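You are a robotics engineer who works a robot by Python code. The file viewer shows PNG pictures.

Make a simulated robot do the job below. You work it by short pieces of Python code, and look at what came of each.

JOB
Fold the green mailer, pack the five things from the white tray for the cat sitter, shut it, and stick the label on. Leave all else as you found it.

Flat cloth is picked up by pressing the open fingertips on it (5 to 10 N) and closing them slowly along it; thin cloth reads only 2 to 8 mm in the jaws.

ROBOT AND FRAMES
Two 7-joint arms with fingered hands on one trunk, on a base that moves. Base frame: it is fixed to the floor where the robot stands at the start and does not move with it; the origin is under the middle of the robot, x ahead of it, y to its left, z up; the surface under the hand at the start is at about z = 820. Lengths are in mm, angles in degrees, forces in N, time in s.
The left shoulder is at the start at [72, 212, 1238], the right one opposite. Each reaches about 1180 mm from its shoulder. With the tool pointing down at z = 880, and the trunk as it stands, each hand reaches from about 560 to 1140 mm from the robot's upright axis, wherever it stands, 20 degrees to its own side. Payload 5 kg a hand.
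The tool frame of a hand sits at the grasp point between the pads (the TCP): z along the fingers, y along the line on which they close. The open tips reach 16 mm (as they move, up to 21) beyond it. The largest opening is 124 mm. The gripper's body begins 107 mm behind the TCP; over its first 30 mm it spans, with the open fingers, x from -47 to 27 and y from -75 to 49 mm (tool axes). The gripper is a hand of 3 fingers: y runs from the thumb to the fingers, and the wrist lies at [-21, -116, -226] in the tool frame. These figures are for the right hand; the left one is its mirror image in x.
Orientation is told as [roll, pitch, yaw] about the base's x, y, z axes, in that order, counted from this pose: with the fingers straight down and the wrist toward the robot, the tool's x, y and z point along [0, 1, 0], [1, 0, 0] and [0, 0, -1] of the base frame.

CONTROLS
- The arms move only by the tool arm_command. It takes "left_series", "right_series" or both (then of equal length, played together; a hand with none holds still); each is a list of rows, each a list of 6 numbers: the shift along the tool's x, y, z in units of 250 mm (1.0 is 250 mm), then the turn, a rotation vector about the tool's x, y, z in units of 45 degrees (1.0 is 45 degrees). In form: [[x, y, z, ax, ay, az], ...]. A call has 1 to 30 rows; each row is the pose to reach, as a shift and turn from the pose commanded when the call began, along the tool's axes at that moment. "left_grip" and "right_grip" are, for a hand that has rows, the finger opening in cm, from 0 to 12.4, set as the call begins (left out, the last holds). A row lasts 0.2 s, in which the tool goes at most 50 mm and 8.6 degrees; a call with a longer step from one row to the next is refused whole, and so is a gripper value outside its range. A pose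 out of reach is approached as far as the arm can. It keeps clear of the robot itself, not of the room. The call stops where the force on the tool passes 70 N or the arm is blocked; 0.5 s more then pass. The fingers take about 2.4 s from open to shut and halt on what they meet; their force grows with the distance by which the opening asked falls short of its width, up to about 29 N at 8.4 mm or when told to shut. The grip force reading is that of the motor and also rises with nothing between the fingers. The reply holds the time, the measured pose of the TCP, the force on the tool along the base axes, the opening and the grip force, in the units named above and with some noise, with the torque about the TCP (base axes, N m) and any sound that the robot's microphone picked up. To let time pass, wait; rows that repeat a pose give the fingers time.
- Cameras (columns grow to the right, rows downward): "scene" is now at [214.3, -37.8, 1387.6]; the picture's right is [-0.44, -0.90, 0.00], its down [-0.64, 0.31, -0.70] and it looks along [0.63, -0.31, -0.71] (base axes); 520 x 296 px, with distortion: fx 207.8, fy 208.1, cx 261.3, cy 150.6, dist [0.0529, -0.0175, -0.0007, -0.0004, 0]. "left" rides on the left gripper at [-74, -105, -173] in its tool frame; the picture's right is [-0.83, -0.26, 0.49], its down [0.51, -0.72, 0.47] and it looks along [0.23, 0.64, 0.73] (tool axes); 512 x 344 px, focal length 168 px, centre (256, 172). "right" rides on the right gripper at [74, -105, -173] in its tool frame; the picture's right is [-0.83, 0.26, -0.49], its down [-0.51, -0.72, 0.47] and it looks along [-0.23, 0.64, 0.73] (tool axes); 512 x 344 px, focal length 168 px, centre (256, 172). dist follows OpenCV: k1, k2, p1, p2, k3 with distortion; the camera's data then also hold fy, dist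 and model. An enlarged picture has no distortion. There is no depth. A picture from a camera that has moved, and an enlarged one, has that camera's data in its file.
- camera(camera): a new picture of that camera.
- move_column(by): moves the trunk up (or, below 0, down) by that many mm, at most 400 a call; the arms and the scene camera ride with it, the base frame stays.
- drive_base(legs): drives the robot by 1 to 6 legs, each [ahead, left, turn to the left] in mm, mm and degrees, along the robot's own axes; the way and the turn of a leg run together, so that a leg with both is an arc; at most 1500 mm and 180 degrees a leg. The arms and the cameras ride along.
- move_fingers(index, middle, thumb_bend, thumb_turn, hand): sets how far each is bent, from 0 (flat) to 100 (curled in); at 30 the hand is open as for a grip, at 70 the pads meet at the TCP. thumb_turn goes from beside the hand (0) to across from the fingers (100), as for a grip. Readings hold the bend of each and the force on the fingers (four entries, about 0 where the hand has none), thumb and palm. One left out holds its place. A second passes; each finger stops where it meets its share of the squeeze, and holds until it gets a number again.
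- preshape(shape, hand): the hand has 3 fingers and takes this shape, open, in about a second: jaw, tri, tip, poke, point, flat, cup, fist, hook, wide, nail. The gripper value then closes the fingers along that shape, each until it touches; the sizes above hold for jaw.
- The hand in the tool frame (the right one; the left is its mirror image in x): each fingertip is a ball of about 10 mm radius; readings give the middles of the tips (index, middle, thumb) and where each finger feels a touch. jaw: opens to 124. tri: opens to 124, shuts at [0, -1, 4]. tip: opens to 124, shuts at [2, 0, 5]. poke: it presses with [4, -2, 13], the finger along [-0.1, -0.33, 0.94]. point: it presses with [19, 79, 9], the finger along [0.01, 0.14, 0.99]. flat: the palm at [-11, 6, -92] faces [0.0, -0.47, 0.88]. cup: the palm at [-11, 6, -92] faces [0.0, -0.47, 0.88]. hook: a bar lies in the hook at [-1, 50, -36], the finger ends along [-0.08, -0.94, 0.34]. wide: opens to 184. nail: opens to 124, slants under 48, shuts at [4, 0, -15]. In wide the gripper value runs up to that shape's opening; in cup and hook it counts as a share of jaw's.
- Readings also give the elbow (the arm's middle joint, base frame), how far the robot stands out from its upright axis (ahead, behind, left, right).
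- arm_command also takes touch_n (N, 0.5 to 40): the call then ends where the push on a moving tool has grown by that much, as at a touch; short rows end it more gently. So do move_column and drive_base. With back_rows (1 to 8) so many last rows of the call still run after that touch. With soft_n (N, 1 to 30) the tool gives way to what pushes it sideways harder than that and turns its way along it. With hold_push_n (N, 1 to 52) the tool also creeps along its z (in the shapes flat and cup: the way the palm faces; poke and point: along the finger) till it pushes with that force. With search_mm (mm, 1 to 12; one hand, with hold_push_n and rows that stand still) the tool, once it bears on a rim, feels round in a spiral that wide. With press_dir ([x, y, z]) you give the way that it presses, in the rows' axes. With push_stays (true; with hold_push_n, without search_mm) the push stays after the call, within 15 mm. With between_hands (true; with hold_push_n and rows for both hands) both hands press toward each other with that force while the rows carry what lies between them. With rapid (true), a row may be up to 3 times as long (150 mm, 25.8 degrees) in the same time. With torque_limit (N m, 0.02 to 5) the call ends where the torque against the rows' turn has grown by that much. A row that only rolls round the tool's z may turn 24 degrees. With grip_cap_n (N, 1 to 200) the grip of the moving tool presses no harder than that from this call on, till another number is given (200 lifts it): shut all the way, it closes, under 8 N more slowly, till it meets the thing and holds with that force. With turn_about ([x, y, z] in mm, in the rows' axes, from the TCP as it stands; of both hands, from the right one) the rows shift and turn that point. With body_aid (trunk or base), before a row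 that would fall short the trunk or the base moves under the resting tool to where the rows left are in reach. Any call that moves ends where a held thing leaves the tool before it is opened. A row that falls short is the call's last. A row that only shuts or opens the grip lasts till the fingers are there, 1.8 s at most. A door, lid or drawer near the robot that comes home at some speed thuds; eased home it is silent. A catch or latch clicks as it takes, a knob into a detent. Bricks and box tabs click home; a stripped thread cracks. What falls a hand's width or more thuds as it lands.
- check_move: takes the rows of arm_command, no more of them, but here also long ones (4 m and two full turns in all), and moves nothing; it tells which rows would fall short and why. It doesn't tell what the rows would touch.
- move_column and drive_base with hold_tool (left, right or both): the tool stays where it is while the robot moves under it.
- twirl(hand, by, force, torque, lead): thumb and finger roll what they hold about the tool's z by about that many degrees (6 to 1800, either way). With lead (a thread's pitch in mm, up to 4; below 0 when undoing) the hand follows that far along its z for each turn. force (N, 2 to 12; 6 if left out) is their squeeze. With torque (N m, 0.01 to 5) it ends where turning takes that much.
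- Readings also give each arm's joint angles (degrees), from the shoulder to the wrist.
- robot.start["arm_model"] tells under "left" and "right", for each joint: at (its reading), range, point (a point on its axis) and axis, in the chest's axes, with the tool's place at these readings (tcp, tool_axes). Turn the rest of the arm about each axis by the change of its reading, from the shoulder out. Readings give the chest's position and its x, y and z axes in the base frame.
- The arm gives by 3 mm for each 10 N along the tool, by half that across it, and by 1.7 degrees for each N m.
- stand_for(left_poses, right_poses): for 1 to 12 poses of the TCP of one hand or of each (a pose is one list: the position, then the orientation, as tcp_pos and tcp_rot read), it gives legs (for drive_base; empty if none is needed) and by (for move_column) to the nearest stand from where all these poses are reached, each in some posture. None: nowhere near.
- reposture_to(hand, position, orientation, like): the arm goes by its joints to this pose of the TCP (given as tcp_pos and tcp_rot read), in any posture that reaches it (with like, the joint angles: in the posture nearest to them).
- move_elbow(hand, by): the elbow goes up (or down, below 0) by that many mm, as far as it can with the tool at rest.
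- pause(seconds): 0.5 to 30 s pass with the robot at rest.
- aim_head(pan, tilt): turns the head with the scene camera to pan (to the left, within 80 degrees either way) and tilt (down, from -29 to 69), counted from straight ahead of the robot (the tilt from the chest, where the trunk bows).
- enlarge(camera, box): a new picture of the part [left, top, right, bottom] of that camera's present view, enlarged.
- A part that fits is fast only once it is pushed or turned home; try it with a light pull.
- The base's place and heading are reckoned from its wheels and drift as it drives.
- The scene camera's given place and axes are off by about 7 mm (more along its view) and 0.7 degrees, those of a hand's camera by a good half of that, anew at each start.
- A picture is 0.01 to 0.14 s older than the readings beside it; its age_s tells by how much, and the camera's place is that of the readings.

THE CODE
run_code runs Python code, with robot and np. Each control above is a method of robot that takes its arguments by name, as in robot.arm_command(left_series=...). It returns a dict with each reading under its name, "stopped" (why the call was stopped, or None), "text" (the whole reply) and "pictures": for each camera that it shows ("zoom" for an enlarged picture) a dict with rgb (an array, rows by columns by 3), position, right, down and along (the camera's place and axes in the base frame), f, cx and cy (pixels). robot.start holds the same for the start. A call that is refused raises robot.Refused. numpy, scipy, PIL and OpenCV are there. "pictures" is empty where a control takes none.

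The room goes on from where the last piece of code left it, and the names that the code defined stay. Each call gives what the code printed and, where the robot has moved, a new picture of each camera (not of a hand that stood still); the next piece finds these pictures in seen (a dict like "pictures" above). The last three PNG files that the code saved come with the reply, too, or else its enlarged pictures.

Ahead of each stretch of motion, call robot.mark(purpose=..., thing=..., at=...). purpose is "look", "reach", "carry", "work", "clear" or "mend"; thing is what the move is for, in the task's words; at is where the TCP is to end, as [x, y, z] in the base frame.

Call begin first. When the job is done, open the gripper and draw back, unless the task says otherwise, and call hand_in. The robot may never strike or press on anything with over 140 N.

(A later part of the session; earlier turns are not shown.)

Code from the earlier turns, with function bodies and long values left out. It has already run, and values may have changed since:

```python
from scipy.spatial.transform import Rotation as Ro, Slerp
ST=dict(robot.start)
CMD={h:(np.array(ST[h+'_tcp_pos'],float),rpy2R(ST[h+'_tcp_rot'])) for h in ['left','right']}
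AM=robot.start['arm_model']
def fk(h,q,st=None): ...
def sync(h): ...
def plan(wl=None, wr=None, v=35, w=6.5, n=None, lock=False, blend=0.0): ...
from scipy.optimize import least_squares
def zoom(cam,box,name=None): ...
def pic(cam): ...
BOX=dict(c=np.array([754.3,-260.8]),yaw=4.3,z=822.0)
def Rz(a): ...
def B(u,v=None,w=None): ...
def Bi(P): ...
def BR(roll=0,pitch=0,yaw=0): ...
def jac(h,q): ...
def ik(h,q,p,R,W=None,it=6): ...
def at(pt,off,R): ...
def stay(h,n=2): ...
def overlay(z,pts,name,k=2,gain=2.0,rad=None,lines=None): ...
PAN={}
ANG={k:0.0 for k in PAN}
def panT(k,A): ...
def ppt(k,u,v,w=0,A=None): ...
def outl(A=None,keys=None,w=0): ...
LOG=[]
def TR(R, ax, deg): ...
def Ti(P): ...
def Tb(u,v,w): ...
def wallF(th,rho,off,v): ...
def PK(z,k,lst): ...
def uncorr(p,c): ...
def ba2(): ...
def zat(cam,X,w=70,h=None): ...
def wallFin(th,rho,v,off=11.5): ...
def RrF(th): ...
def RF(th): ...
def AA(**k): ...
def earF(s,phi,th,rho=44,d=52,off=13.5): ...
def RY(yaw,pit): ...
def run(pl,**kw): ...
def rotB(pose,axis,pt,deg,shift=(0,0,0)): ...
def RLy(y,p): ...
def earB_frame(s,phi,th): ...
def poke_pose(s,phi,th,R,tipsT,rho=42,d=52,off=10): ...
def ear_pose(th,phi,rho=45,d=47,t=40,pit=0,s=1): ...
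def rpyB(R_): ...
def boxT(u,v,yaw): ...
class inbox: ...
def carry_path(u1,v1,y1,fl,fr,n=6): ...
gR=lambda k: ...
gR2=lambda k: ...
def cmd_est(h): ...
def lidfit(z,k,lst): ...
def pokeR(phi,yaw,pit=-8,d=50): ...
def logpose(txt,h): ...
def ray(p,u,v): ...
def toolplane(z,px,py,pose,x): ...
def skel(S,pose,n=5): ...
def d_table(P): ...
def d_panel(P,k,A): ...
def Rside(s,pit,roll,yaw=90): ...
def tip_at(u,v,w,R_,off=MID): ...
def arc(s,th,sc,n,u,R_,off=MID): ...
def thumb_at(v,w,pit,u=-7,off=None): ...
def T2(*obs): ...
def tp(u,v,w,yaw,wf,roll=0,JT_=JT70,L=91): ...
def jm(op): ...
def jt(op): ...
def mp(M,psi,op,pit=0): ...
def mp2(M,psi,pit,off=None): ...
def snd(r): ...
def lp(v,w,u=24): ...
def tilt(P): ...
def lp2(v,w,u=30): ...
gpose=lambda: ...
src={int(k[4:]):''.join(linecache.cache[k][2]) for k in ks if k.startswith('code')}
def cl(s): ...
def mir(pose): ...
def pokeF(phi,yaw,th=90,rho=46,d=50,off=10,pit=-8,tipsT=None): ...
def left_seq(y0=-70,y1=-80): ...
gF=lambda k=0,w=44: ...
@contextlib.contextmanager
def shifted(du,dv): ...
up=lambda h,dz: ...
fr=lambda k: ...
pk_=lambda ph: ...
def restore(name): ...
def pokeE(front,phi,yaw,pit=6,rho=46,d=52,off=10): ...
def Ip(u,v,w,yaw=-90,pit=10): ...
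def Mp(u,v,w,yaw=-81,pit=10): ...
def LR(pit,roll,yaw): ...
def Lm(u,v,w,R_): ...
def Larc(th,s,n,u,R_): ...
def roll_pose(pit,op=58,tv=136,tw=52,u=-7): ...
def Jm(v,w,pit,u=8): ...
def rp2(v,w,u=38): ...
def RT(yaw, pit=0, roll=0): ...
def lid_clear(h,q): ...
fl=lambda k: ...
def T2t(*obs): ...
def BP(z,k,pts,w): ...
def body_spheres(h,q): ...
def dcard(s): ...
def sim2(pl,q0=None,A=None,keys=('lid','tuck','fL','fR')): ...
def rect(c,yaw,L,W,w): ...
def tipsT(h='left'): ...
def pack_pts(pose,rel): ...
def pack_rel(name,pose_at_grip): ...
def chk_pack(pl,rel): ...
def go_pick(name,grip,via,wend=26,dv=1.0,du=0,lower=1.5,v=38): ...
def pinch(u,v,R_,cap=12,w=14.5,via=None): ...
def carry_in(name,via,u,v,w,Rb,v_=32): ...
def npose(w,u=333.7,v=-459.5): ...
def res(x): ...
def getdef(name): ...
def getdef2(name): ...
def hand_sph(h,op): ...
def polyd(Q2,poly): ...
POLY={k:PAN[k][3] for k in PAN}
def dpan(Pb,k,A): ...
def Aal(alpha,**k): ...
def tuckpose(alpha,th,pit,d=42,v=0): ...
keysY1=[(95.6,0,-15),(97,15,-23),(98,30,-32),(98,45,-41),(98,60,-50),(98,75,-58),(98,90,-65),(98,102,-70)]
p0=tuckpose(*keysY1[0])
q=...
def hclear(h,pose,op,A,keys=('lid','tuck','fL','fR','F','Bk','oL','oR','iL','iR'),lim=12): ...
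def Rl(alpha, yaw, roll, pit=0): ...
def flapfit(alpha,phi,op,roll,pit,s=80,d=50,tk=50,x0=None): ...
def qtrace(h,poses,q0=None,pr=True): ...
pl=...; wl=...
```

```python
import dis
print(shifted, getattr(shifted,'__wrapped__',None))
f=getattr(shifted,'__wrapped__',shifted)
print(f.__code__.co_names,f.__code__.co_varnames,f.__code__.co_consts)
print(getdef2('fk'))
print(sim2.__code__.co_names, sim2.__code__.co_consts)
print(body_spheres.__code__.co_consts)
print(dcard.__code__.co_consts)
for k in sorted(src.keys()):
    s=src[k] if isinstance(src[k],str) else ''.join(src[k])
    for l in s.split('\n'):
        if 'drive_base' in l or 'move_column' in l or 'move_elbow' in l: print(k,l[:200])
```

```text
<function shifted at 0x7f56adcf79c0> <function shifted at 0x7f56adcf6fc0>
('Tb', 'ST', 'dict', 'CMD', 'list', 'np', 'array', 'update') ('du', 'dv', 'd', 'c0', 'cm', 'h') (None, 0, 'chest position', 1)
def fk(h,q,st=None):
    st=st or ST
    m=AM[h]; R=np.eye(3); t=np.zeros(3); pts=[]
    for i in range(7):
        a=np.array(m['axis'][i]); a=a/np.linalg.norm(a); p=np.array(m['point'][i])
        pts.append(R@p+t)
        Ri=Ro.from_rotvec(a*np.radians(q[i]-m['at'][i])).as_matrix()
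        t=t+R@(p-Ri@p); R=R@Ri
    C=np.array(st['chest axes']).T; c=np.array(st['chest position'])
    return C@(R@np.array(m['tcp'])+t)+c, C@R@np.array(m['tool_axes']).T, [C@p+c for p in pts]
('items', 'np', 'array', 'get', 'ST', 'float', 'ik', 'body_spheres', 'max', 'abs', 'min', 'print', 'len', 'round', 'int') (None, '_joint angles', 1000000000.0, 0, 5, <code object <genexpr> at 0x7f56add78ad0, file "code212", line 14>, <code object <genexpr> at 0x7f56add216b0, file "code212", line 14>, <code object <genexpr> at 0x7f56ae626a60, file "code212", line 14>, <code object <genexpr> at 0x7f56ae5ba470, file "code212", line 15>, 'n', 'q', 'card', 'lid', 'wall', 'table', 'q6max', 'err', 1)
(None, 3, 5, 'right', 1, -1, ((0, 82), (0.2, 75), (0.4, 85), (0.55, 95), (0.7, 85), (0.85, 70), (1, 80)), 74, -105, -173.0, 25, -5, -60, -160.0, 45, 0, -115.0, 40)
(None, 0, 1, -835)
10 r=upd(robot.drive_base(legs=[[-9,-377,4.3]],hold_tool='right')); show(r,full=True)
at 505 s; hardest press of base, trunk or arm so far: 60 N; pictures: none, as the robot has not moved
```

```python
op,roll,pit=55,42,0
x0=None;K=[]
for phi in (0,30,60,93):
    ps,x,Ml,A=flapfit(95,phi,op,roll,pit,x0=x0); x0=x; K.append(ps)
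pre=(K[0][0]-K[0][1][:,2]*80,K[0][1])
hinge=ppt('lid',155.5,0,-1)
def swing(ps,da): return rotB(ps,(0,-1,0),hinge,da)
Kp=(at(B(ppt('fR',155.5+85,-113-35,-1.25,Aal(95,fR=93))),(-1.8,0,4),Rl(95,80,15)),Rl(95,80,15))
for du,dv in((0,0),(0,100),(0,150),(0,200),(0,250),(-40,200)):
    with shifted(du,dv):
        print('=====',du,dv)
        wr=[(Tb(-60,-300,260),RT(50,-10,0)),(Tb(120,-120,260),Rl(95,80,roll*0.7,pit)),pre]+K
        pl=plan(None,wr,v=35,w=6); qq=sim2(pl,None,Aal(95,tuck=50))
        tr=qtrace('right',pl['right']); i0=int(np.argmin([np.linalg.norm(p-K[0][0]) for p,_ in pl['right']]))
        for i in (i0,len(tr)-1): print('   R',tr[i][0].round(0),round(tr[i][1],1),tr[i][2].round(0),tr[i][3].round(0))
        pl2={'right':[Kp]+[swing(Kp,a) for a in(10,20,30,40,47)]}; sim2(pl2,qq,Aal(50,tuck=50),keys=('F',))
        wl=[tuckpose(95,0,-12),tuckpose(98,102,-72),mir(pre)]+[mir(k) for k in K]
        pl=plan(wl,None,v=35,w=6); qq=sim2(pl,None,Aal(95,tuck=50),keys=('lid','fL'))
        tr=qtrace('left',pl['left']); i0=int(np.argmin([np.linalg.norm(p-mir(K[0])[0]) for p,_ in pl['left']]))
        for i in (i0,len(tr)-1): print('   L',tr[i][0].round(0),round(tr[i][1],1),tr[i][2].round(0),tr[i][3].round(0))
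        pl2={'left':[mir(p) for p in pl2['right']]}; sim2(pl2,qq,Aal(50,tuck=50),keys=('F',))
```

```text
===== 0 0
right n 36 q [ 96.   2. -65.  74.  46. -59. -32.] card -19 lid 10 wall 583 table 117 q6max 86 err 32.1
   R [ 109.  -15.  -46.    9.   97.  -85. -138.] 3.3 [ -67. -319.  379.] [ 354. -186.  344.]
   R [ 95.   1. -64.  74.  45. -59. -33.] 0.0 [ -73. -444.  254.] [149. -76. 358.]
right n 6 q [ 85.  17. -69.  92.  39. -34. -42.] card -30 lid 68 wall 617 table 102 q6max 71 err 0.2
left n 50 q [ 114.   71.  -93.  103. -120.   41.  165.] card 346 lid 24 wall 151 table 91 q6max 81 err 289.7
   L [ 145.   55. -147.   69. -164.  -60.  172.] 215.7 [-244.  339.  529.] [168. 370. 371.]
   L [ 150.   63. -141.  103.   59.  -26.    1.] 0.0 [-301.  375.  526.] [ 64. 188. 358.]
left n 6 q [  43.   76.  -29.  113. -140.   19.  153.] card 516 lid 68 wall 144 table 115 q6max 54 err 0.1
===== 0 100
right n 34 q [ 91.  11. -59.  84.  47. -62. -38.] card -16 lid 10 wall 583 table 136 q6max 90 err 0.2
   R [ 101.    0.  -47.   35.   97.  -88. -128.] 0.0 [ -57. -342.  307.] [ 355. -185.  344.]
   R [ 91.  11. -59.  84.  47. -62. -38.] 0.0 [ -89. -424.  224.] [149. -76. 358.]
right n 6 q [ 79.  25. -60.  99.  49. -36. -55.] card -12 lid 68 wall 617 table 74 q6max 76 err 0.2
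left n 50 q [  77.   57.  -45.  108. -134.   63.  161.] card 346 lid 5 wall 58 table 92 q6max 89 err 455.1
   L [ 150.   52. -147.   82. -159.  -46.  172.] 227.6 [-240.  426.  558.] [161. 354. 384.]
   L [  90.   62.  -63.  108. -132.   57.  168.] 0.0 [-280.  465.  316.] [ 64. 188. 358.]
left n 6 q [  55.   70.  -41.  119. -157.   30.  168.] card 516 lid 68 wall 69 table 115 q6max 70 err 0.1
===== 0 150
right n 34 q [ 89.  15. -56.  87.  49. -63. -40.] card -11 lid 10 wall 583 table 133 q6max 93 err 0.1
   R [  99.    5.  -46.   39.   98.  -90. -128.] 0.0 [ -60. -330.  295.] [ 355. -185.  344.]
   R [ 89.  15. -56.  87.  49. -63. -40.] 0.0 [-101. -412.  214.] [149. -76. 358.]
right n 6 q [ 76.  29. -56. 101.  55. -37. -61.] card -2 lid 68 wall 617 table 68 q6max 78 err 0.2
left n 50 q [  78.   52.  -46.  109. -138.   67.  165.] card 346 lid -3 wall 21 table 96 q6max 91 err 0.2
   L [ 78.  53. -37.  81. -72.  74.  73.] 0.0 [-257.  476.  249.] [168. 400. 347.]
   L [  78.   52.  -46.  109. -138.   67.  165.] 0.0 [-256.  471.  240.] [ 64. 188. 358.]
left n 6 q [  57.   65.  -42.  121. -160.   37.  168.] card 516 lid 68 wall 38 table 115 q6max 71 err 0.2
===== 0 200
right n 34 q [ 87.  19. -53.  90.  51. -64. -43.] card -3 lid 10 wall 583 table 124 q6max 95 err 0.2
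   R [  98.    9.  -44.   42.   98.  -92. -128.] 0.0 [ -65. -313.  287.] [ 355. -185.  344.]
   R [ 87.  19. -53.  90.  51. -64. -43.] 0.0 [-116. -396.  204.] [149. -76. 358.]
right n 6 q [ 73.  32. -51. 102.  61. -38. -68.] card 10 lid 68 wall 617 table 63 q6max 80 err 0.1
left n 51 q [  82.   49.  -52.  110. -141.   69.  170.] card 346 lid -16 wall -24 table 98 q6max 94 err 0.1
   L [ 97.  58. -70.  84. -57.  58.  72.] 0.0 [-248.  549.  335.] [169. 400. 345.]
   L [  82.   49.  -52.  110. -141.   69.  170.] 0.0 [-228.  502.  246.] [ 64. 188. 358.]
left n 6 q [  60.   60.  -46.  123. -164.   43.  169.] card 516 lid 68 wall 6 table 115 q6max 70 err 0.1
===== 0 250
right n 34 q [ 85.  23. -50.  93.  53. -65. -47.] card 8 lid 10 wall 583 table 117 q6max 98 err 0.2
   R [  97.   12.  -43.   43.   98.  -95. -130.] 0.0 [ -70. -292.  283.] [ 355. -185.  344.]
   R [ 85.  23. -50.  93.  53. -65. -47.] 0.0 [-132. -378.  197.] [149. -76. 358.]
right n 6 q [ 70.  36. -47. 103.  67. -39. -75.] card 24 lid 68 wall 617 table 62 q6max 82 err 0.1
left n 52 q [  76.   39.  -43.  110. -147.   77.  166.] card 346 lid -25 wall -64 table 100 q6max 96 err 0.3
   L [117.  57. -99.  87. -43.  45.  67.] 0.0 [-224.  590.  413.] [170. 400. 344.]
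   L [  76.   39.  -43.  110. -147.   77.  166.] 0.3 [-208.  492.  185.] [ 64. 188. 359.]
left n 6 q [  54.   49.  -37.  124. -164.   50.  160.] card 516 lid 68 wall 12 table 97 q6max 78 err 0.3
===== -40 200
right n 34 q [ 94.  20. -62.  83.  58. -57. -44.] card 19 lid 10 wall 583 table 129 q6max 97 err 15.2
   R [ 109.   -2.  -44.   10.   96.  -95. -145.] 1.7 [ -87. -225.  376.] [ 353. -185.  344.]
   R [ 96.  21. -64.  83.  59. -56. -43.] 0.0 [-132. -405.  265.] [149. -76. 358.]
right n 6 q [ 83.  34. -64.  95.  68. -29. -68.] card 18 lid 68 wall 617 table 115 q6max 75 err 0.1
left n 51 q [  83.   45.  -51.  104. -141.   68.  166.] card 346 lid 11 wall -7 table 97 q6max 90 err 0.1
   L [ 97.  55. -68.  80. -62.  56.  76.] 0.0 [-266.  531.  329.] [154. 389. 346.]
   L [  83.   45.  -51.  104. -141.   68.  166.] 0.0 [-248.  478.  237.] [ 64. 188. 358.]
left n 6 q [  64.   57.  -48.  117. -161.   41.  166.] card 516 lid 68 wall 25 table 115 q6max 71 err 0.1
at 505 s; hardest press of base, trunk or arm so far: 60 N; pictures: none, as the robot has not moved
```

```python
def elbow_up(h,q,dz):
    q=np.array(q,float); p,R,pts=fk(h,q); z0=pts[3][2]; lim=np.array(AM[h]['range'])
    for _ in range(400):
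        J=jac(h,q)[2]; n=np.linalg.svd(J)[2][-1]
        z=fk(h,q)[2][3][2]; g=(fk(h,q+n*0.5)[2][3][2]-z)/0.5
        if abs(z-z0-dz)<2 or abs(g)<0.05: break
        q2,e=ik(h,q+n*np.sign(g*(z0+dz-z))*min(1.0,abs(z0+dz-z)/abs(g)),p,R)
        if e>1: break
        q=q2
    return q
print('R elbow now',Ti(ST['right_elbow']).round(0),'L',Ti(ST['left_elbow']).round(0),'shoulders',[Ti(fk(h,ST[h+'_joint angles'])[2][1]).round(0) for h in('left','right')])
# how good was the min-norm prediction on the logged moves?
import re
def parse(t,key):
    for l in t.split('\n'):
        if l.startswith(key+':'):
            try: return np.array(eval(l.split(':',1)[1]),float)
            except Exception: return None
print(len(LOG)); print(LOG[-1][:1500])
```

```text
R elbow now [-485. -941.  394.] L [-291.  335.  219.] shoulders [array([-519.,  -38.,  419.]), array([-523., -462.,  419.])]
158
time_s: 505.2
left_tcp_pos: [956.7, -152.0, 844.8]
left_tcp_rot: [-4.7, -0.2, 18.6]
left_wrist_force: [-1.0, 0.0, -0.2]
left_ft_torque: [0.0, -0.01, 0.01]
left_grip_width: 36.6
left_grip_force: 4.7
left_shape: nail
left_bend: [70.0, 99.0, 50.0, 100.0]
left_finger forces: [4.2, 0.1, 0.0, 0.0, 3.8, 0.0]
left_fingertips: [[-2.6, 29.4, -14.6], [13.1, -3.3, -66.8], [-2.8, -30.3, -15.8]]
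left_touch: [[2.3, 21.8, -6.1], -, [1.4, -22.3, -6.1]]
left_joint angles: [71.0, 54.9, -49.1, 101.3, 38.9, -68.9, 56.2]
left_elbow: [442.2, 54.9, 1041.4]
right_tcp_pos: [731.1, -789.3, 1058.5]
right_tcp_rot: [0.0, -7.5, 29.7]
right_wrist_force: [-0.4, -0.1, 0.1]
right_ft_torque: [0.0, 0.01, -0.01]
right_grip_width: 118.1
right_grip_force: 0.0
right_shape: jaw
right_bend: [30.0, 30.0, 33.0, 97.0]
right_finger forces: [0.0, 0.0, 0.0, 0.1, 0.0, 0.1]
right_fingertips: [[9.0, 69.8, 4.1], [-15.5, 70.3, 4.9], [-0.3, -72.8, 2.3]]
right_joint angles: [42.9, 86.7, -10.0, 142.7, 69.8, -57.1, 33.6]
right_elbow: [350.8, -1232.1, 1216.0]
left joints allow a turn about the tool's z of: [210.0, -130.0]
trunk travel left (down, up): [-435.0, 129.0]
robot x, y, heading: [185.4, -550.6, 4.0]
stands out: [873.0, 260.0, 683.0, 772.0]
chest position: [241.8, -547.8, 1249.7]
chest axes: [[0.8881, 0.0625, -0.4554], [-0.0701, 0.9975, 0.0], [0.4543, 0.0319, 0.8903]]
head pan, tilt: [4.1, 48.0]
hardest press of base, trunk or arm so far: 60 N
stops so far: 1
stopped in row 5 (left hand): the force on the tool changed by as m
at 505 s; hardest press of base, trunk or arm so far: 60 N; pictures: none, as the robot has not moved
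```

```python
rec=[]
for t in LOG:
    d={k:parse(t,k) for k in ['left_joint angles','right_joint angles','chest position','chest axes','time_s','left_elbow','right_elbow']}
    if all(v is not None for v in d.values()): rec.append(d)
print(len(rec))
_ST=dict(ST)
for h in('right','left'):
    for a,b in zip(rec[:-1],rec[1:]):
        qa,qb=a[h+'_joint angles'],b[h+'_joint angles']
        if np.abs(qa-qb).max()<22: continue
        ST['chest position']=b['chest position']; ST['chest axes']=b['chest axes']
        pa,Ra,_=fk(h,qa); pb,Rb,ptsb=fk(h,qb)
        sl=Slerp([0,1],Ro.from_matrix([Ra,Rb])); q=qa.copy()
        for t in np.linspace(0,1,16)[1:]: q,e=ik(h,q,pa+(pb-pa)*t,sl(t).as_matrix())
        print(h[0],int(b['time_s']),'q',qb.round(0).astype(int).tolist(),'el',Ti(ptsb[3]).round(0),'pred-real',(Ti(fk(h,q)[2][3])-Ti(ptsb[3])).round(0),'chest',Ti(b['chest position']).round(0))
ST.update(_ST)
```

```text
158
r 52 q [52, 34, -62, 137, -6, -93, 62] el [-507. -514.   47.] pred-real [ 0. -0.  0.] chest [-707.  -60.  427.]
r 123 q [78, 42, -58, 102, 90, -54, -36] el [-390. -570.  196.] pred-real [ 5. -7. 17.] chest [-708.  -59.  427.]
r 127 q [76, 51, -55, 116, 62, -50, 8] el [-437. -627.  224.] pred-real [-1.  1. -3.] chest [-708.  -59.  428.]
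r 130 q [69, 32, -59, 133, 9, -94, 60] el [-401. -502.  114.] pred-real [-1.  1. -2.] chest [-708.  -59.  427.]
r 149 q [75, 31, -57, 120, 32, -94, 54] el [-367. -496.  145.] pred-real [ 2. -3.  5.] chest [-707.  -60.  427.]
r 213 q [56, 74, -37, 125, 80, -48, -8] el [-601. -728.  301.] pred-real [ 5. -5. 28.] chest [-709.  -60.  426.]
r 223 q [35, 79, -39, 114, 116, -36, -83] el [-654. -739.  310.] pred-real [-2.  1. -4.] chest [-708.  -60.  424.]
r 230 q [64, 60, -42, 117, 102, -49, -39] el [-522. -678.  227.] pred-real [ 0. -1.  2.] chest [-708.  -60.  427.]
r 241 q [48, 36, -42, 139, 5, -78, 44] el [-531. -537.   52.] pred-real [-1.  1. -1.] chest [-710.  -60.  427.]
r 245 q [59, 40, -38, 127, 49, -81, 12] el [-474. -564.  107.] pred-real [-1.  1. -1.] chest [-710.  -60.  426.]
r 247 q [64, 40, -39, 116, 70, -77, -19] el [-447. -563.  127.] pred-real [ 0. -0.  0.] chest [-710.  -60.  426.]
r 334 q [56, 23, -48, 129, 6, -108, 77] el [-453. -433.   35.] pred-real [-32.  41. -32.] chest [-707.  -59.  427.]
r 352 q [65, 22, -49, 115, 28, -85, 49] el [-454. -571.   74.] pred-real [ 1. -1.  1.] chest [-766. -202.  426.]
r 401 q [87, 8, -56, 79, 78, -80, -51] el [-327. -458.  200.] pred-real [  6. -10.  15.] chest [-768. -203.  428.]
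r 411 q [43, 87, -10, 143, 70, -57, 34] el [-712. -892.  395.] pred-real [ 0.  0. -2.] chest [-766. -203.  426.]
l 98 q [73, 36, -20, 68, 75, -94, -67] el [-378.  422.  170.] pred-real [ 0. -1. -1.] chest [-708.  -59.  427.]
l 101 q [64, 28, -26, 93, 67, -91, -46] el [-406.  364.   92.] pred-real [-0. -0. -0.] chest [-707.  -59.  427.]
l 137 q [76, 35, -21, 62, 74, -94, -72] el [-363.  411.  177.] pred-real [-0.  0.  0.] chest [-707.  -60.  427.]
l 176 q [53, 28, -16, 103, 57, -77, -25] el [-472.  368.   49.] pred-real [-0. -7. -4.] chest [-711.  -60.  426.]
l 180 q [97, 23, -58, 54, 105, -113, -103] el [-258.  308.  282.] pred-real [-0. -2. -3.] chest [-711.  -60.  426.]
l 183 q [96, 22, -59, 43, 110, -97, -78] el [-257.  295.  272.] pred-real [-1. -4. -8.] chest [-711.  -59.  426.]
l 189 q [78, 43, -65, 112, 29, -56, -9] el [-388.  453.  199.] pred-real [-1. -0. -1.] chest [-711.  -59.  428.]
l 205 q [79, 47, -65, 112, 51, -53, -13] el [-399.  476.  213.] pred-real [0. 0. 1.] chest [-708.  -60.  427.]
l 308 q [91, 28, -65, 95, 93, -75, -50] el [-286.  344.  241.] pred-real [-0. -1. -1.] chest [-709.  -59.  428.]
l 352 q [58, 92, -51, 125, 112, -34, -45] el [-719.  488.  423.] pred-real [-0.  0. -1.] chest [-766. -202.  426.]
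l 367 q [56, 85, -48, 103, 142, -46, -84] el [-691.  484.  372.] pred-real [-1. -0. -2.] chest [-769. -202.  428.]
l 371 q [78, 65, -59, 109, 88, -67, -33] el [-556.  428.  289.] pred-real [-1. -1. -6.] chest [-769. -203.  426.]
l 379 q [27, 72, -25, 95, 147, -48, -122] el [-713.  460.  259.] pred-real [17.  8. 31.] chest [-769. -203.  426.]
l 382 q [54, 68, -36, 95, 120, -59, -75] el [-629.  443.  253.] pred-real [ 3.  4. 13.] chest [-768. -203.  426.]
l 389 q [74, 58, -53, 103, 98, -56, -42] el [-530.  399.  245.] pred-real [-1. -1. -3.] chest [-769. -204.  426.]
l 411 q [75, 64, -50, 82, 107, -72, -69] el [-554.  425.  278.] pred-real [0. 0. 1.] chest [-766. -203.  426.]
l 420 q [94, 18, -61, 63, 82, -65, -58] el [-86.  76. 249.] pred-real [1. 2. 3.] chest [-540. -250.  427.]
l 435 q [74, 59, -50, 88, 93, -58, -62] el [-303.  356.  251.] pred-real [-0. -0. -1.] chest [-539. -250.  426.]
l 439 q [93, 9, -61, 55, 82, -65, -62] el [-76.   3. 238.] pred-real [1. 1. 2.] chest [-539. -249.  426.]
l 447 q [77, 52, -51, 88, 87, -61, -53] el [-261.  320.  230.] pred-real [0. 1. 2.] chest [-539. -250.  426.]
l 451 q [91, 4, -64, 61, 77, -64, -53] el [-80. -38. 222.] pred-real [0. 0. 0.] chest [-538. -249.  426.]
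l 460 q [77, 51, -49, 86, 88, -64, -54] el [-253.  313.  228.] pred-real [0. 1. 3.] chest [-539. -250.  426.]
l 464 q [79, 22, -58, 96, 28, -79, 60] el [-149.  108.  149.] pred-real [ -9. -12. -19.] chest [-539. -250.  427.]
l 471 q [64, 58, -41, 102, 41, -66, 57] el [-326.  352.  215.] pred-real [ 2.  4. 10.] chest [-538. -249.  427.]
l 476 q [90, -2, -59, 55, 30, -64, 51] el [-88. -87. 216.] pred-real [-2. -3. -4.] chest [-540. -249.  428.]
l 503 q [72, 55, -49, 101, 39, -69, 56] el [-290.  336.  224.] pred-real [1. 2. 5.] chest [-539. -250.  428.]
at 505 s; hardest press of base, trunk or arm so far: 60 N; pictures: none, as the robot has not moved
```

```python
from contextlib import contextmanager
@contextmanager
def stand(du=0,dv=0,dpsi=0,dz=0):
    s0=dict(ST); c0=dict(CMD)
    base=np.r_[ST['robot x, y, heading'][:2],0]; d=Tb(du,dv,dz)-Tb(0,0,0); Q=Rz(dpsi)
    ST['chest position']=list(base+d+Q@(np.array(s0['chest position'])-base)); ST['chest axes']=(np.array(s0['chest axes'])@Q.T).tolist()
    for h in CMD: CMD[h]=(base+d+Q@(c0[h][0]-base),Q@c0[h][1])
    try: yield
    finally: ST.update(s0); CMD.update(c0)
def flapkeys(op=55,roll=42,pit=0,alpha=95,phis=(0,15,30,45,60,75,93),**kw):
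    x0=None;K=[]
    for phi in phis:
        ps,x,Ml,A=flapfit(alpha,phi,op,roll,pit,x0=x0,**kw); x0=x; K.append(ps)
    return K
K=flapkeys(55,45,-5); pre=(K[0][0]-K[0][1][:,2]*80,K[0][1])
for du,dv,dp,eu in((0,0,0,0),(0,0,0,150),(0,0,0,250),(0,100,0,150),(0,100,0,250),(0,0,8,150),(0,0,8,250),(0,80,8,250)):
    with stand(du,dv,dp):
        print('=====',du,dv,dp,eu)
        q0=elbow_up('right',ST['right_joint angles'],eu); print(q0.round(0),Ti(fk('right',q0)[2][3]).round(0))
        wr=[(Tb(-50,-300,260),RT(50,-10,0)),(Tb(120,-120,260),Rl(95,80,30,0)),pre]+K
        pl=plan(None,wr,v=35,w=6); qq=sim2(pl,{'right':q0},Aal(95,tuck=50))
        tr=qtrace('right',pl['right'],q0); i0=int(np.argmin([np.linalg.norm(p-K[0][0]) for p,_ in pl['right']]))
        for i in (i0,len(tr)-1): print('   R',tr[i][0].round(0),round(tr[i][1],1),tr[i][2].round(0),tr[i][3].round(0))
        pl2={'right':[Kp]+[swing(Kp,a) for a in(10,20,30,40,47)]}; sim2(pl2,qq,Aal(50,tuck=50),keys=('F',))
```

```text
===== 0 0 0 0
[ 43.  87. -10. 143.  70. -57.  34.] [-485. -939.  396.]
right n 36 q [ 93.   2. -63.  77.  40. -56. -31.] card -34 lid 17 wall 587 table 116 q6max 84 err 0.2
   R [ 106.  -11.  -46.   17.  100.  -84. -135.] 0.1 [ -62. -348.  350.] [ 355. -200.  333.]
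   R [ 93.   2. -63.  77.  40. -56. -31.] 0.0 [ -80. -454.  235.] [136. -84. 347.]
right n 6 q [ 86.  17. -70.  92.  39. -33. -40.] card -30 lid 68 wall 617 table 109 q6max 71 err 0.2
===== 0 0 0 150
[ 193.   88. -162.  143.   70.  -52.   36.] [-488. -940.  436.]
right n 36 q [ 139.   -5. -133.   77.   52.  -14.   32.] card 8 lid 17 wall 587 table 209 q6max 78 err 0.2
   R [ 110.   -9.  -82.   17.  137.  -79. -138.] 0.1 [ -58. -357.  368.] [ 355. -200.  333.]
   R [ 139.   -5. -133.   77.   52.  -14.   32.] 0.0 [ -74. -399.  576.] [136. -84. 347.]
right n 6 q [ 140.   -2. -146.   92.  -38.  -31.  106.] card 82 lid 68 wall 617 table 115 q6max 50 err 10.0
===== 0 0 0 250
[ 193.   88. -162.  143.   70.  -52.   36.] [-488. -940.  436.]
right n 36 q [ 139.   -5. -133.   77.   52.  -14.   32.] card 8 lid 17 wall 587 table 209 q6max 78 err 0.2
   R [ 110.   -9.  -82.   17.  137.  -79. -138.] 0.1 [ -58. -357.  368.] [ 355. -200.  333.]
   R [ 139.   -5. -133.   77.   52.  -14.   32.] 0.0 [ -74. -399.  576.] [136. -84. 347.]
right n 6 q [ 140.   -2. -146.   92.  -38.  -31.  106.] card 82 lid 68 wall 617 table 115 q6max 50 err 10.0
===== 0 100 0 150
[ 193.   88. -162.  143.   70.  -52.   36.] [-488. -840.  436.]
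right n 33 q [ 149.   -4. -147.   84.  126.    7.  -33.] card 14 lid 11 wall 567 table 209 q6max 75 err 42.0
   R [ 110.   10.  -86.   45.  139.  -68. -129.] 0.0 [ -50. -416.  361.] [ 336. -200.  333.]
   R [ 149.   -4. -147.   84.  131.    7.  -37.] 42.4 [-102. -311.  643.] [144. -71. 363.]
right n 6 q [ 80.  26. -62.  99.  49. -35. -53.] card -14 lid 68 wall 617 table 86 q6max 75 err 0.8
===== 0 100 0 250
[ 193.   88. -162.  143.   70.  -52.   36.] [-488. -840.  436.]
right n 33 q [ 149.   -4. -147.   84.  126.    7.  -33.] card 14 lid 11 wall 567 table 209 q6max 75 err 42.0
   R [ 110.   10.  -86.   45.  139.  -68. -129.] 0.0 [ -50. -416.  361.] [ 336. -200.  333.]
   R [ 149.   -4. -147.   84.  131.    7.  -37.] 42.4 [-102. -311.  643.] [144. -71. 363.]
right n 6 q [ 80.  26. -62.  99.  49. -35. -53.] card -14 lid 68 wall 617 table 86 q6max 75 err 0.8
===== 0 0 8 150
[ 193.   88. -162.  143.   70.  -52.   36.] [-393. -918.  436.]
right n 34 q [ 148.   -5. -147.   80.  127.    3.  -28.] card 14 lid 13 wall 549 table 208 q6max 69 err 76.3
   R [ 110.   10.  -85.   40.  139.  -69. -131.] 0.0 [ -18. -436.  361.] [ 355. -199.  332.]
   R [ 149.   -5. -147.   80.  132.    4.  -32.] 81.3 [ -86. -332.  641.] [143. -57. 379.]
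right n 6 q [ 90.  28. -75.  98.  33. -32. -27.] card -41 lid 68 wall 617 table 115 q6max 67 err 0.2
===== 0 0 8 250
[ 193.   88. -162.  143.   70.  -52.   36.] [-393. -918.  436.]
right n 34 q [ 148.   -5. -147.   80.  127.    3.  -28.] card 14 lid 13 wall 549 table 208 q6max 69 err 76.3
   R [ 110.   10.  -85.   40.  139.  -69. -131.] 0.0 [ -18. -436.  361.] [ 355. -199.  332.]
   R [ 149.   -5. -147.   80.  132.    4.  -32.] 81.3 [ -86. -332.  641.] [143. -57. 379.]
right n 6 q [ 90.  28. -75.  98.  33. -32. -27.] card -41 lid 68 wall 617 table 115 q6max 67 err 0.2
===== 0 80 8 250
[ 193.   88. -162.  143.   70.  -52.   36.] [-393. -838.  436.]
right n 32 q [ 149.    5. -147.   91.  164.   12.  -74.] card 18 lid 17 wall 561 table 210 q6max 69 err 54.7
   R [ 111.   19.  -88.   48.  142.  -69. -132.] 0.0 [ -21. -433.  368.] [ 355. -201.  334.]
   R [ 149.    5. -147.   91.  164.   12.  -74.] 54.7 [ -75. -335.  648.] [132. -68. 361.]
right n 6 q [ 139.   21. -143.  103.  141.   29.  -88.] card 64 lid 68 wall 617 table 115 q6max 43 err 0.2
at 505 s; hardest press of base, trunk or arm so far: 60 N; pictures: none, as the robot has not moved
```

```python
def Rp(yaw,roll,pit):  # right pusher: roll>0 leans the wrist out to the right
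    return TR(TR(BR(0,0,yaw),'y',roll),'x',pit)
print(Bi(B(0,0,0)+Rp(0,35,0)[:,2]).round(2))
def pushfit(alpha,phi,op,R,s=85,d=50,tk=50,pre=0):
    A=Aal(alpha,fR=phi,fL=phi,tuck=tk); N,Q=hand_sph('right',op); isF=np.array([n[0] in 'im' for n in N])
    ti=np.array([8.5,op/2+9.5,4.5])
    def mk(b): return at(B(ppt('fR',155.5+s,-113-d,-2.5-b,A)),ti,R),R
    b=40.
    for _ in range(60):
        ps=mk(b); Pb=Bi(ps[0]+Q[:,:3]@R.T); dt=(dpan(Pb,'fR',A)[0]-Q[:,3])[isF].min()
        if abs(dt)<0.05: break
        b-=dt*0.7
    return mk(b+pre),b,A
sg=1 if Bi(B(0,0,0)+Rp(0,35,0)[:,2])[1]>0 else -1
def Rp(yaw,roll,pit): return TR(TR(BR(0,0,yaw),'y',sg*roll),'x',pit)
print(sg,Bi(B(0,0,0)+Rp(0,35,0)[:,2]).round(2))
seq=[(95,0),(95,30),(95,60),(95,93),(80,93),(65,93),(50,93)]
for yaw,roll,pit in((-15,35,-15),(0,35,-20),(0,45,-25)):
    print('==',yaw,roll,pit); KR=[]
    for a,phi in seq:
        ps,b,A=pushfit(a,phi,100,Rp(yaw,roll,pit)); KR.append(ps)
        print('  ',a,phi,round(b,1),Bi(ps[0]).round(0),hclear('right',ps,100,A,lim=12))
    preR=(KR[0][0]-KR[0][1][:,2]*70,KR[0][1])
    for dz,eu in((0,0),(0,100),(0,180),(129,0)):
        with stand(0,0,0,dz):
            pl=plan(None,[(Tb(-40,-300,280),RT(22,-12,0))],v=35,w=6); q0=qtrace('right',pl['right'])[-1][0]; q0=elbow_up('right',q0,eu)
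            CMD['right']=pl['right'][-1]
            pl=plan(None,[preR]+KR,v=25,w=6); print(dz,eu,end=' '); sim2(pl,{'right':q0},Aal(95,tuck=50),keys=('lid','tuck'))
            tr=qtrace('right',pl['right'],q0); print('       el',tr[0][2].round(0),tr[len(tr)//2][2].round(0),tr[-1][2].round(0))
```

```text
[-0.    0.57 -0.82]
1 [-0.    0.57 -0.82]
== -15 35 -15
   95 0 18.4 [  54. -148.  146.] {'fR': {'i0': 9.4, 'i': 0.0, 'm0': 5.5, 'm': 5.4}}
   95 30 9.0 [  19. -147.  149.] {'fR': {'i0': 0.0, 'i': 1.1, 'm0': 6.2, 'm': 7.3}}
   95 60 9.0 [  -3. -133.  151.] {'fR': {'i0': 0.0, 'i': 2.1}}
   95 93 9.0 [ -16. -106.  152.] {'fR': {'i0': 0.0, 'i': 2.5}}
   80 93 9.0 [ -37. -106.  138.] {'fR': {'i0': 0.0, 'i': 2.4}}
   65 93 9.0 [ -55. -106.  119.] {'fR': {'i0': 0.0, 'i': 2.4}}
   50 93 9.0 [ -66. -106.   96.] {'fR': {'i0': 0.0, 'i': 2.3}}
0 0 right n 26 q [ 65.   8. -50. 102.   7. -66.  73.] card -17 lid 74 wall 676 table -24 q6max 100 err 0.0
       el [-184. -723.  201.] [-145. -545.  136.] [-214. -506.   55.]
0 100 right n 26 q [ 75.  15. -63. 102.  10. -64.  87.] card -30 lid 74 wall 676 table 35 q6max 89 err 0.0
       el [-184. -779.  299.] [-117. -602.  205.] [-164. -558.  116.]
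0 180 right n 26 q [ 85.  19. -75. 102.  13. -62. 100.] card -33 lid 74 wall 676 table 101 q6max 81 err 0.0
       el [-189. -804.  381.] [ -99. -634.  277.] [-126. -587.  181.]
129 0 right n 26 q [ 53.   5. -45.  94.  -0. -53.  67.] card 17 lid 74 wall 676 table 74 q6max 89 err 0.0
       el [-274. -732.  240.] [-208. -528.  192.] [-291. -478.  128.]
== 0 35 -20
   95 0 15.5 [  51. -161.  142.] {'fR': {'i0': 6.5, 'i': 0.0, 'm0': 7.7, 'm': 8.0}}
   95 30 9.0 [  18. -159.  145.] {'fR': {'i0': 0.0, 'i': 1.3, 'm0': 10.9}}
   95 60 9.0 [  -4. -145.  147.] {'fR': {'i0': 0.0, 'i': 2.1}}
   95 93 9.0 [ -16. -119.  148.] {'fR': {'i0': 0.0, 'i': 2.3}}
   80 93 9.0 [ -38. -119.  134.] {'fR': {'i0': 0.0, 'i': 2.2}}
   65 93 9.0 [ -55. -119.  115.] {'fR': {'i0': 0.0, 'i': 2.2}}
   50 93 9.0 [ -67. -119.   92.] {'fR': {'i0': 0.0, 'i': 2.2}}
0 0 right n 26 q [ 63.  11. -46. 101.  19. -55.  57.] card -53 lid 94 wall 721 table -26 q6max 99 err 0.0
       el [-187. -725.  201.] [-154. -571.  133.] [-226. -530.   48.]
0 100 right n 26 q [ 73.  18. -59. 101.  20. -51.  72.] card -63 lid 94 wall 721 table 26 q6max 89 err 0.0
       el [-187. -782.  299.] [-129. -630.  203.] [-181. -585.  106.]
0 180 right n 26 q [ 82.  22. -71. 101.  19. -47.  85.] card -66 lid 94 wall 721 table 86 q6max 80 err 0.0
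       el [-192. -807.  381.] [-112. -662.  275.] [-146. -616.  166.]
129 0 right n 26 q [ 54.   8. -43.  92.  16. -43.  49.] card -20 lid 94 wall 721 table 76 q6max 88 err 0.0
       el [-276. -736.  241.] [-207. -562.  201.] [-286. -509.  133.]
== 0 45 -25
   95 0 15.6 [  52. -154.  139.] {'fR': {'i0': 6.6, 'i': 0.0, 'm0': 8.1, 'm': 7.7}}
   95 30 9.0 [  20. -153.  142.] {'fR': {'i0': 0.0, 'i': 1.3, 'm0': 9.8, 'm': 11.1}}
   95 60 9.0 [  -2. -138.  144.] {'fR': {'i0': 0.0, 'i': 2.5}}
   95 93 9.0 [ -15. -112.  145.] {'fR': {'i0': 0.0, 'i': 3.0}}
   80 93 9.0 [ -36. -112.  131.] {'fR': {'i0': 0.0, 'i': 2.9}}
   65 93 9.0 [ -54. -112.  112.] {'fR': {'i0': 0.0, 'i': 2.9}}
   50 93 9.0 [ -65. -112.   89.] {'fR': {'i0': 0.0, 'i': 2.8}, 'oR': {'m0': 9.9}}
0 0 right n 26 q [ 56.   9. -41. 101.  16. -47.  60.] card -58 lid 107 wall 728 table -31 q6max 99 err 0.0
       el [-189. -727.  199.] [-184. -572.   98.] [-267. -512.   16.]
0 100 right n 26 q [ 65.  16. -54. 101.  13. -43.  77.] card -68 lid 107 wall 728 table -13 q6max 88 err 0.0
       el [-189. -784.  297.] [-154. -637.  168.] [-219. -572.   64.]
0 180 right n 26 q [ 74.  21. -65. 101.  10. -41.  92.] card -73 lid 107 wall 728 table 35 q6max 79 err 0.0
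       el [-194. -808.  379.] [-132. -672.  237.] [-181. -608.  116.]
129 0 right n 26 q [ 49.   6. -39.  91.  16. -33.  51.] card -25 lid 107 wall 728 table 58 q6max 87 err 0.0
       el [-279. -737.  240.] [-237. -563.  176.] [-322. -491.  113.]
at 505 s; hardest press of base, trunk or arm so far: 60 N; pictures: none, as the robot has not moved
```

```python
OPP=100
def x2keys(R,op=OPP,tk=50):
    seq=[(95,0,62,54,10),(95,0,62,54,0),(85,10,62,54,0),(79,25,62,54,0),(77,40,62,54,0),(76,55,66,54,0),(75,70,78,52,0),(74,83,90,50,0),(73,94,98,48,0),(63,94,100,46,0),(53,94,102,44,0),(43,94,104,42,0)]
    return [pushfit(a,phi,op,R,s=s,d=d,tk=tk,pre=pre_)+(a,phi) for a,phi,s,d,pre_ in seq]
def cornerfit(alpha,th,d,op,v=0,pit=None,gap=0.,yaw=0):
    A=Aal(alpha,tuck=th,fL=88,fR=88); T=B(ppt('tuck',306+d,v,-2.5-9,A))
    def mk(p): R=RY(yaw,p); return at(T,jt(op),R),R
    if pit is None:
        from scipy.optimize import brentq
        Ti_=np.linalg.inv(panT('lid',A))
        def f(p): ps=mk(p); return -(Ti_@np.r_[Bi(ps[0]+ps[1]@jm(op)),1])[2]-11.5-gap
        pit=brentq(f,-60,60)
    return mk(pit),pit,A
X4=[(43,45,42,8),(40,65,42,5),(36,85,42,2),(32,102,42,0),(21,102,38,0)]
KC=[]
for a,t,d,g in X4:
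    ps,p,A=cornerfit(a,t,d,62,v=20,gap=g); KC.append(ps); print(a,t,round(p,1),Bi(ps[0]).round(0),hclear('right',ps,62,A))
for ori in((-15,35,-10),(-25,30,-5),(-10,30,0)):
    print('#### ori',ori); KK=x2keys(Rp(*ori))
    for ps,b,A,a,phi in KK: print('   ',a,phi,round(b,1),Bi(ps[0]).round(0),hclear('right',ps,OPP,A))
    KR=[k[0] for k in KK]; preR=(KR[0][0]-KR[0][1][:,2]*75,KR[0][1])
    for du,dv in((-100,160),(-150,160),(-150,200),(-100,120),(-170,120)):
        with stand(du,dv):
            print('== stand',du,dv)
            wr=[(B(-120,-260,215),KR[0][1]),preR]+KR+[(B(-90,-150,170),KR[0][1]),(B(-50,-40,240),RY(0,5))]+KC
            pl=plan(None,wr,v=25,w=6); sim2(pl,None,Aal(95,tuck=50),keys=('F',))
            wl=[(B(60,0,335),RY(0,-12)),(B(100,0,330),RY(0,-12))]+[tuckpose(*k) for k in keysY1]+[(B(0,10,265),RY(0,-55)),mir((B(-20,-230,240),KR[0][1])),mir(preR)]+[mir(k) for k in KR]
            CMD['left']=(CMD['left'][0]+[0,0,115],CMD['left'][1])
            pl=plan(wl,None,v=25,w=6); sim2(pl,None,Aal(95,tuck=50),keys=('F',))
```

```text
43 45 12.2 [-27.  20. 183.] {'lid': {'i0': 8.2, 'm0': 8.2}, 'tuck': {'t0': 0.0, 't': 5.6}}
40 65 2.2 [-32.  20. 167.] {'lid': {'i0': 5.2, 'i': 9.4, 'm0': 5.2, 'm': 9.4}, 'tuck': {'t0': 0.0, 't': 5.7}}
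36 85 -5.6 [-32.  20. 148.] {'lid': {'i0': 2.1, 'i': 6.4, 'm0': 2.1, 'm': 6.4}, 'tuck': {'t0': 0.0, 't': 5.4}}
32 102 -9.9 [-28.  20. 131.] {'lid': {'i0': 0.1, 'i': 4.3, 'm0': 0.1, 'm': 4.3}, 'tuck': {'t0': 0.0, 't': 4.6}}
21 102 -17.4 [-34.  20. 111.] {'lid': {'i0': 0.2, 'i': 4.4, 'm0': 0.2, 'm': 4.4}, 'tuck': {'t0': -0.0, 't': 4.4}}
#### ori (-15, 35, -10)
    95 0 12.2 [  55. -155.  127.] {'fR': {'i': 3.6}}
    95 0 12.2 [  45. -155.  128.] {'fR': {'i0': 3.2, 'i': 0.0, 'm0': 6.3, 'm': 6.5}}
    85 10 9.0 [  21. -156.  129.] {'fR': {'i0': 0.0, 'i': 1.2, 'm0': 5.3, 'm': 6.0}}
    79 25 9.0 [   1. -154.  126.] {'fR': {'i0': 0.0, 'i': 2.2, 'm0': 7.7, 'm': 8.9}}
    77 40 9.0 [ -14. -149.  122.] {'fR': {'i0': 0.0, 'i': 2.7, 'm0': 10.7}}
    76 55 9.0 [ -27. -141.  122.] {'fR': {'i0': 0.0, 'i': 2.9}}
    75 70 9.0 [ -38. -129.  131.] {'fR': {'i0': 0.0, 'i': 2.9}}
    74 83 9.0 [ -46. -118.  141.] {'fR': {'i0': 0.0, 'i': 2.7}}
    73 94 9.0 [ -50. -108.  147.] {'fR': {'i0': 0.0, 'i': 2.4}}
    63 94 9.0 [ -61. -108.  135.] {'fR': {'i0': 0.0, 'i': 2.3}}
    53 94 9.0 [ -71. -109.  122.] {'fR': {'i0': 0.0, 'i': 2.3}}
    43 94 9.0 [ -80. -109.  107.] {'fR': {'i0': 0.0, 'i': 2.3}}
== stand -100 160
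right n 51 q [ 85.   9. -62.  88.  16. -69.  48.] card 24 lid 100 wall 482 table 51 q6max 91 err 0.3
left n 51 q [ 63.  56. -44. 118.  18. -67. 103.] card 337 lid 78 wall 18 table 101 q6max 90 err 0.3
== stand -150 160
right n 53 q [ 87.   7. -60.  79.  18. -64.  44.] card 40 lid 99 wall 482 table 78 q6max 86 err 0.2
left n 52 q [ 66.  51. -44. 110.  19. -65.  98.] card 337 lid 78 wall 43 table 103 q6max 86 err 0.3
== stand -150 200
right n 52 q [ 86.  11. -59.  82.  20. -64.  42.] card 44 lid 102 wall 483 table 83 q6max 87 err 0.1
left n 53 q [ 68.  47. -46. 111.  17. -69. 100.] card 337 lid 78 wall 17 table 106 q6max 87 err 0.3
== stand -100 120
right n 52 q [ 86.   5. -63.  84.  15. -69.  49.] card 18 lid 99 wall 482 table 44 q6max 91 err 0.2
left n 50 q [ 61.  60. -42. 117.  21. -63. 102.] card 338 lid 80 wall 47 table 100 q6max 88 err 0.3
== stand -170 120
right n 54 q [ 89.   1. -61.  71.  18. -61.  44.] card 40 lid 102 wall 483 table 86 q6max 83 err 0.3
left n 52 q [ 66.  52. -42. 106.  23. -61.  95.] card 337 lid 77 wall 82 table 100 q6max 84 err 0.3
#### ori (-25, 30, -5)
    95 0 33.1 [  77. -148.  130.] {'fR': {'i': 5.0}}
    95 0 33.1 [  67. -148.  131.] {'fR': {'i': 0.0}}
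    85 10 9.0 [  22. -149.  134.] {'fR': {'i0': 0.0, 'i': 0.8, 'm0': 3.3, 'm': 3.6}}
    79 25 9.0 [   2. -148.  131.] {'fR': {'i0': 0.0, 'i': 2.2, 'm0': 5.7, 'm': 6.5}}
    77 40 9.0 [ -13. -142.  127.] {'fR': {'i0': 0.0, 'i': 2.6, 'm0': 8.9, 'm': 10.2}}
    76 55 9.0 [ -26. -134.  127.] {'fR': {'i0': 0.0, 'i': 2.9, 'm0': 11.3}}
    75 70 9.0 [ -37. -122.  136.] {'fR': {'i0': 0.0, 'i': 2.8}}
    74 83 9.0 [ -44. -111.  146.] {'fR': {'i0': 0.0, 'i': 2.6}}
    73 94 9.0 [ -48. -101.  152.] {'fR': {'i0': 0.0, 'i': 2.3}}
    63 94 9.0 [ -60. -101.  140.] {'fR': {'i0': 0.0, 'i': 2.2}}
    53 94 9.0 [ -70. -102.  127.] {'fR': {'i0': 0.0, 'i': 2.2}}
    43 94 9.0 [ -78. -102.  112.] {'fR': {'i0': 0.0, 'i': 2.2}}
== stand -100 160
right n 53 q [ 84.   9. -61.  88.  16. -69.  47.] card 45 lid 104 wall 482 table 51 q6max 91 err 0.3
left n 53 q [ 66.  50. -43. 116.  20. -82. 102.] card 337 lid 79 wall 46 table 101 q6max 90 err 0.3
== stand -150 160
right n 55 q [ 87.   7. -60.  79.  18. -64.  44.] card 65 lid 104 wall 481 table 82 q6max 86 err 0.2
left n 54 q [ 69.  46. -43. 109.  20. -79.  98.] card 337 lid 78 wall 73 table 102 q6max 86 err 0.3
== stand -150 200
right n 54 q [ 85.  10. -58.  82.  19. -64.  42.] card 70 lid 104 wall 482 table 88 q6max 87 err 0.3
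left n 55 q [ 70.  42. -44. 109.  17. -83.  99.] card 337 lid 79 wall 44 table 106 q6max 87 err 0.3
== stand -100 120
right n 54 q [ 86.   5. -63.  84.  15. -69.  49.] card 39 lid 104 wall 481 table 47 q6max 91 err 0.3
left n 52 q [ 65.  54. -41. 116.  22. -78. 101.] card 338 lid 79 wall 70 table 99 q6max 88 err 0.3
== stand -170 120
right n 56 q [ 89.   1. -61.  71.  18. -62.  44.] card 66 lid 104 wall 482 table 94 q6max 83 err 0.3
left n 54 q [ 69.  47. -41. 105.  22. -75.  95.] card 337 lid 77 wall 110 table 99 q6max 84 err 0.3
#### ori (-10, 30, 0)
    95 0 9.0 [  49. -166.  137.] {'fR': {'i0': 10.0, 'i': 7.2}}
    95 0 9.0 [  39. -166.  138.] {'fR': {'i0': 0.0, 'i': 1.2, 'm0': 5.5, 'm': 5.9}}
    85 10 9.0 [  19. -167.  139.] {'fR': {'i0': 0.0, 'i': 2.2, 'm0': 6.4, 'm': 7.4}}
    79 25 9.0 [  -1. -166.  135.] {'fR': {'i0': 0.0, 'i': 2.9, 'm0': 9.0, 'm': 10.6}}
    77 40 9.0 [ -16. -160.  131.] {'fR': {'i0': 0.0, 'i': 3.2}}
    76 55 9.0 [ -29. -152.  132.] {'fR': {'i0': 0.0, 'i': 3.2}}
    75 70 9.0 [ -40. -140.  140.] {'fR': {'i0': 0.0, 'i': 2.9}}
    74 83 9.0 [ -48. -129.  150.] {'fR': {'i0': 0.0, 'i': 2.4}}
    73 94 9.0 [ -52. -119.  156.] {'fR': {'i0': 0.0, 'i': 1.9}}
    63 94 9.0 [ -63. -119.  145.] {'fR': {'i0': 0.0, 'i': 1.8}}
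    53 94 9.0 [ -73. -120.  131.] {'fR': {'i0': 0.0, 'i': 1.8}}
    43 94 9.0 [ -82. -120.  117.] {'fR': {'i0': 0.0, 'i': 1.8}}
== stand -100 160
right n 49 q [ 86.  10. -63.  88.  17. -69.  49.] card 11 lid 104 wall 482 table 71 q6max 90 err 0.3
left n 51 q [ 70.  59. -46. 113.  40. -64.  87.] card 337 lid 93 wall 25 table 109 q6max 90 err 0.3
== stand -150 160
right n 51 q [ 88.   7. -62.  79.  19. -64.  45.] card 31 lid 104 wall 482 table 102 q6max 85 err 0.1
left n 53 q [ 73.  54. -46. 105.  41. -64.  82.] card 338 lid 82 wall 50 table 107 q6max 86 err 0.3
== stand -150 200
right n 50 q [ 87.  11. -61.  82.  20. -64.  44.] card 35 lid 104 wall 482 table 106 q6max 86 err 0.2
left n 53 q [ 74.  51. -47. 107.  38. -67.  84.] card 337 lid 93 wall 24 table 114 q6max 87 err 0.3
== stand -100 120
right n 50 q [ 87.   6. -65.  84.  16. -69.  51.] card 6 lid 104 wall 482 table 68 q6max 90 err 0.3
left n 51 q [ 69.  63. -45. 112.  43. -60.  84.] card 338 lid 84 wall 54 table 103 q6max 88 err 0.3
== stand -170 120
right n 52 q [ 90.   2. -63.  71.  19. -61.  46.] card 34 lid 104 wall 482 table 112 q6max 82 err 0.3
left n 52 q [ 73.  55. -45. 101.  44. -60.  77.] card 337 lid 90 wall 92 table 107 q6max 84 err 0.3
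at 505 s; hardest press of base, trunk or arm so far: 60 N; pictures: none, as the robot has not moved
```

```python
robot.mark(purpose='clear',thing='treat sticks in the mailer',at=[float(x) for x in B(70,0,345)])
sync('left')
r=run(stay('left',2),left_grip=5.2,quiet=True); print(r['left_grip_width'],r['left_finger forces'],r['stopped'])
sync('left'); R_=CMD['left'][1]
pl=plan([(B(4,-1,45),R_)],None,v=11); 
p0,R0_=CMD['left']; CMD['left']=pl['left'][-1]
pl2=plan([(B(4,-1,130),R_),(B(14,0,250),RY(0,-7)),(B(42,0,325),RY(0,-11)),(B(70,0,345),RY(0,-12))],None,v=38,blend=1)
CMD['left']=(p0,R0_)
pl={'left':pl['left']+pl2['left']}; sim2(pl)
if r['left_grip_width']>42:
    r=run(pl,goon=True)
    z=zoom('scene',[95,30,235,165]); overlay(z,[],'a1',k=2.6,gain=1.5,lines=outl(keys=['lid','tuck','fL','fR','F']))
    zl=pic('left'); overlay(zl,[],'a2',k=2.5,gain=1.3,lines=outl(keys=['lid','tuck','fL','fR','F']))
```

```text
52.0 [0.5, 0.1, 0.1, 0.0, 0.0, 0.1] None
left n 12 q [ 96.  50. -45.  99.  40. -90.  49.] card 377 lid 44 wall 232 table 106 q6max 90 err 0.1
L B [69.5, 0.8, 344.9] r [-0.2, -11.6, -0.2] F [0.3, -0.3, 0.7] w 52.0 gf 0.1 ff [0.0, 0.1, 0.1, 0.0, 0.0, 0.1]
at 509 s; hardest press of base, trunk or arm so far: 60 N; pictures: scene, left, a1.png, a2.png
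```

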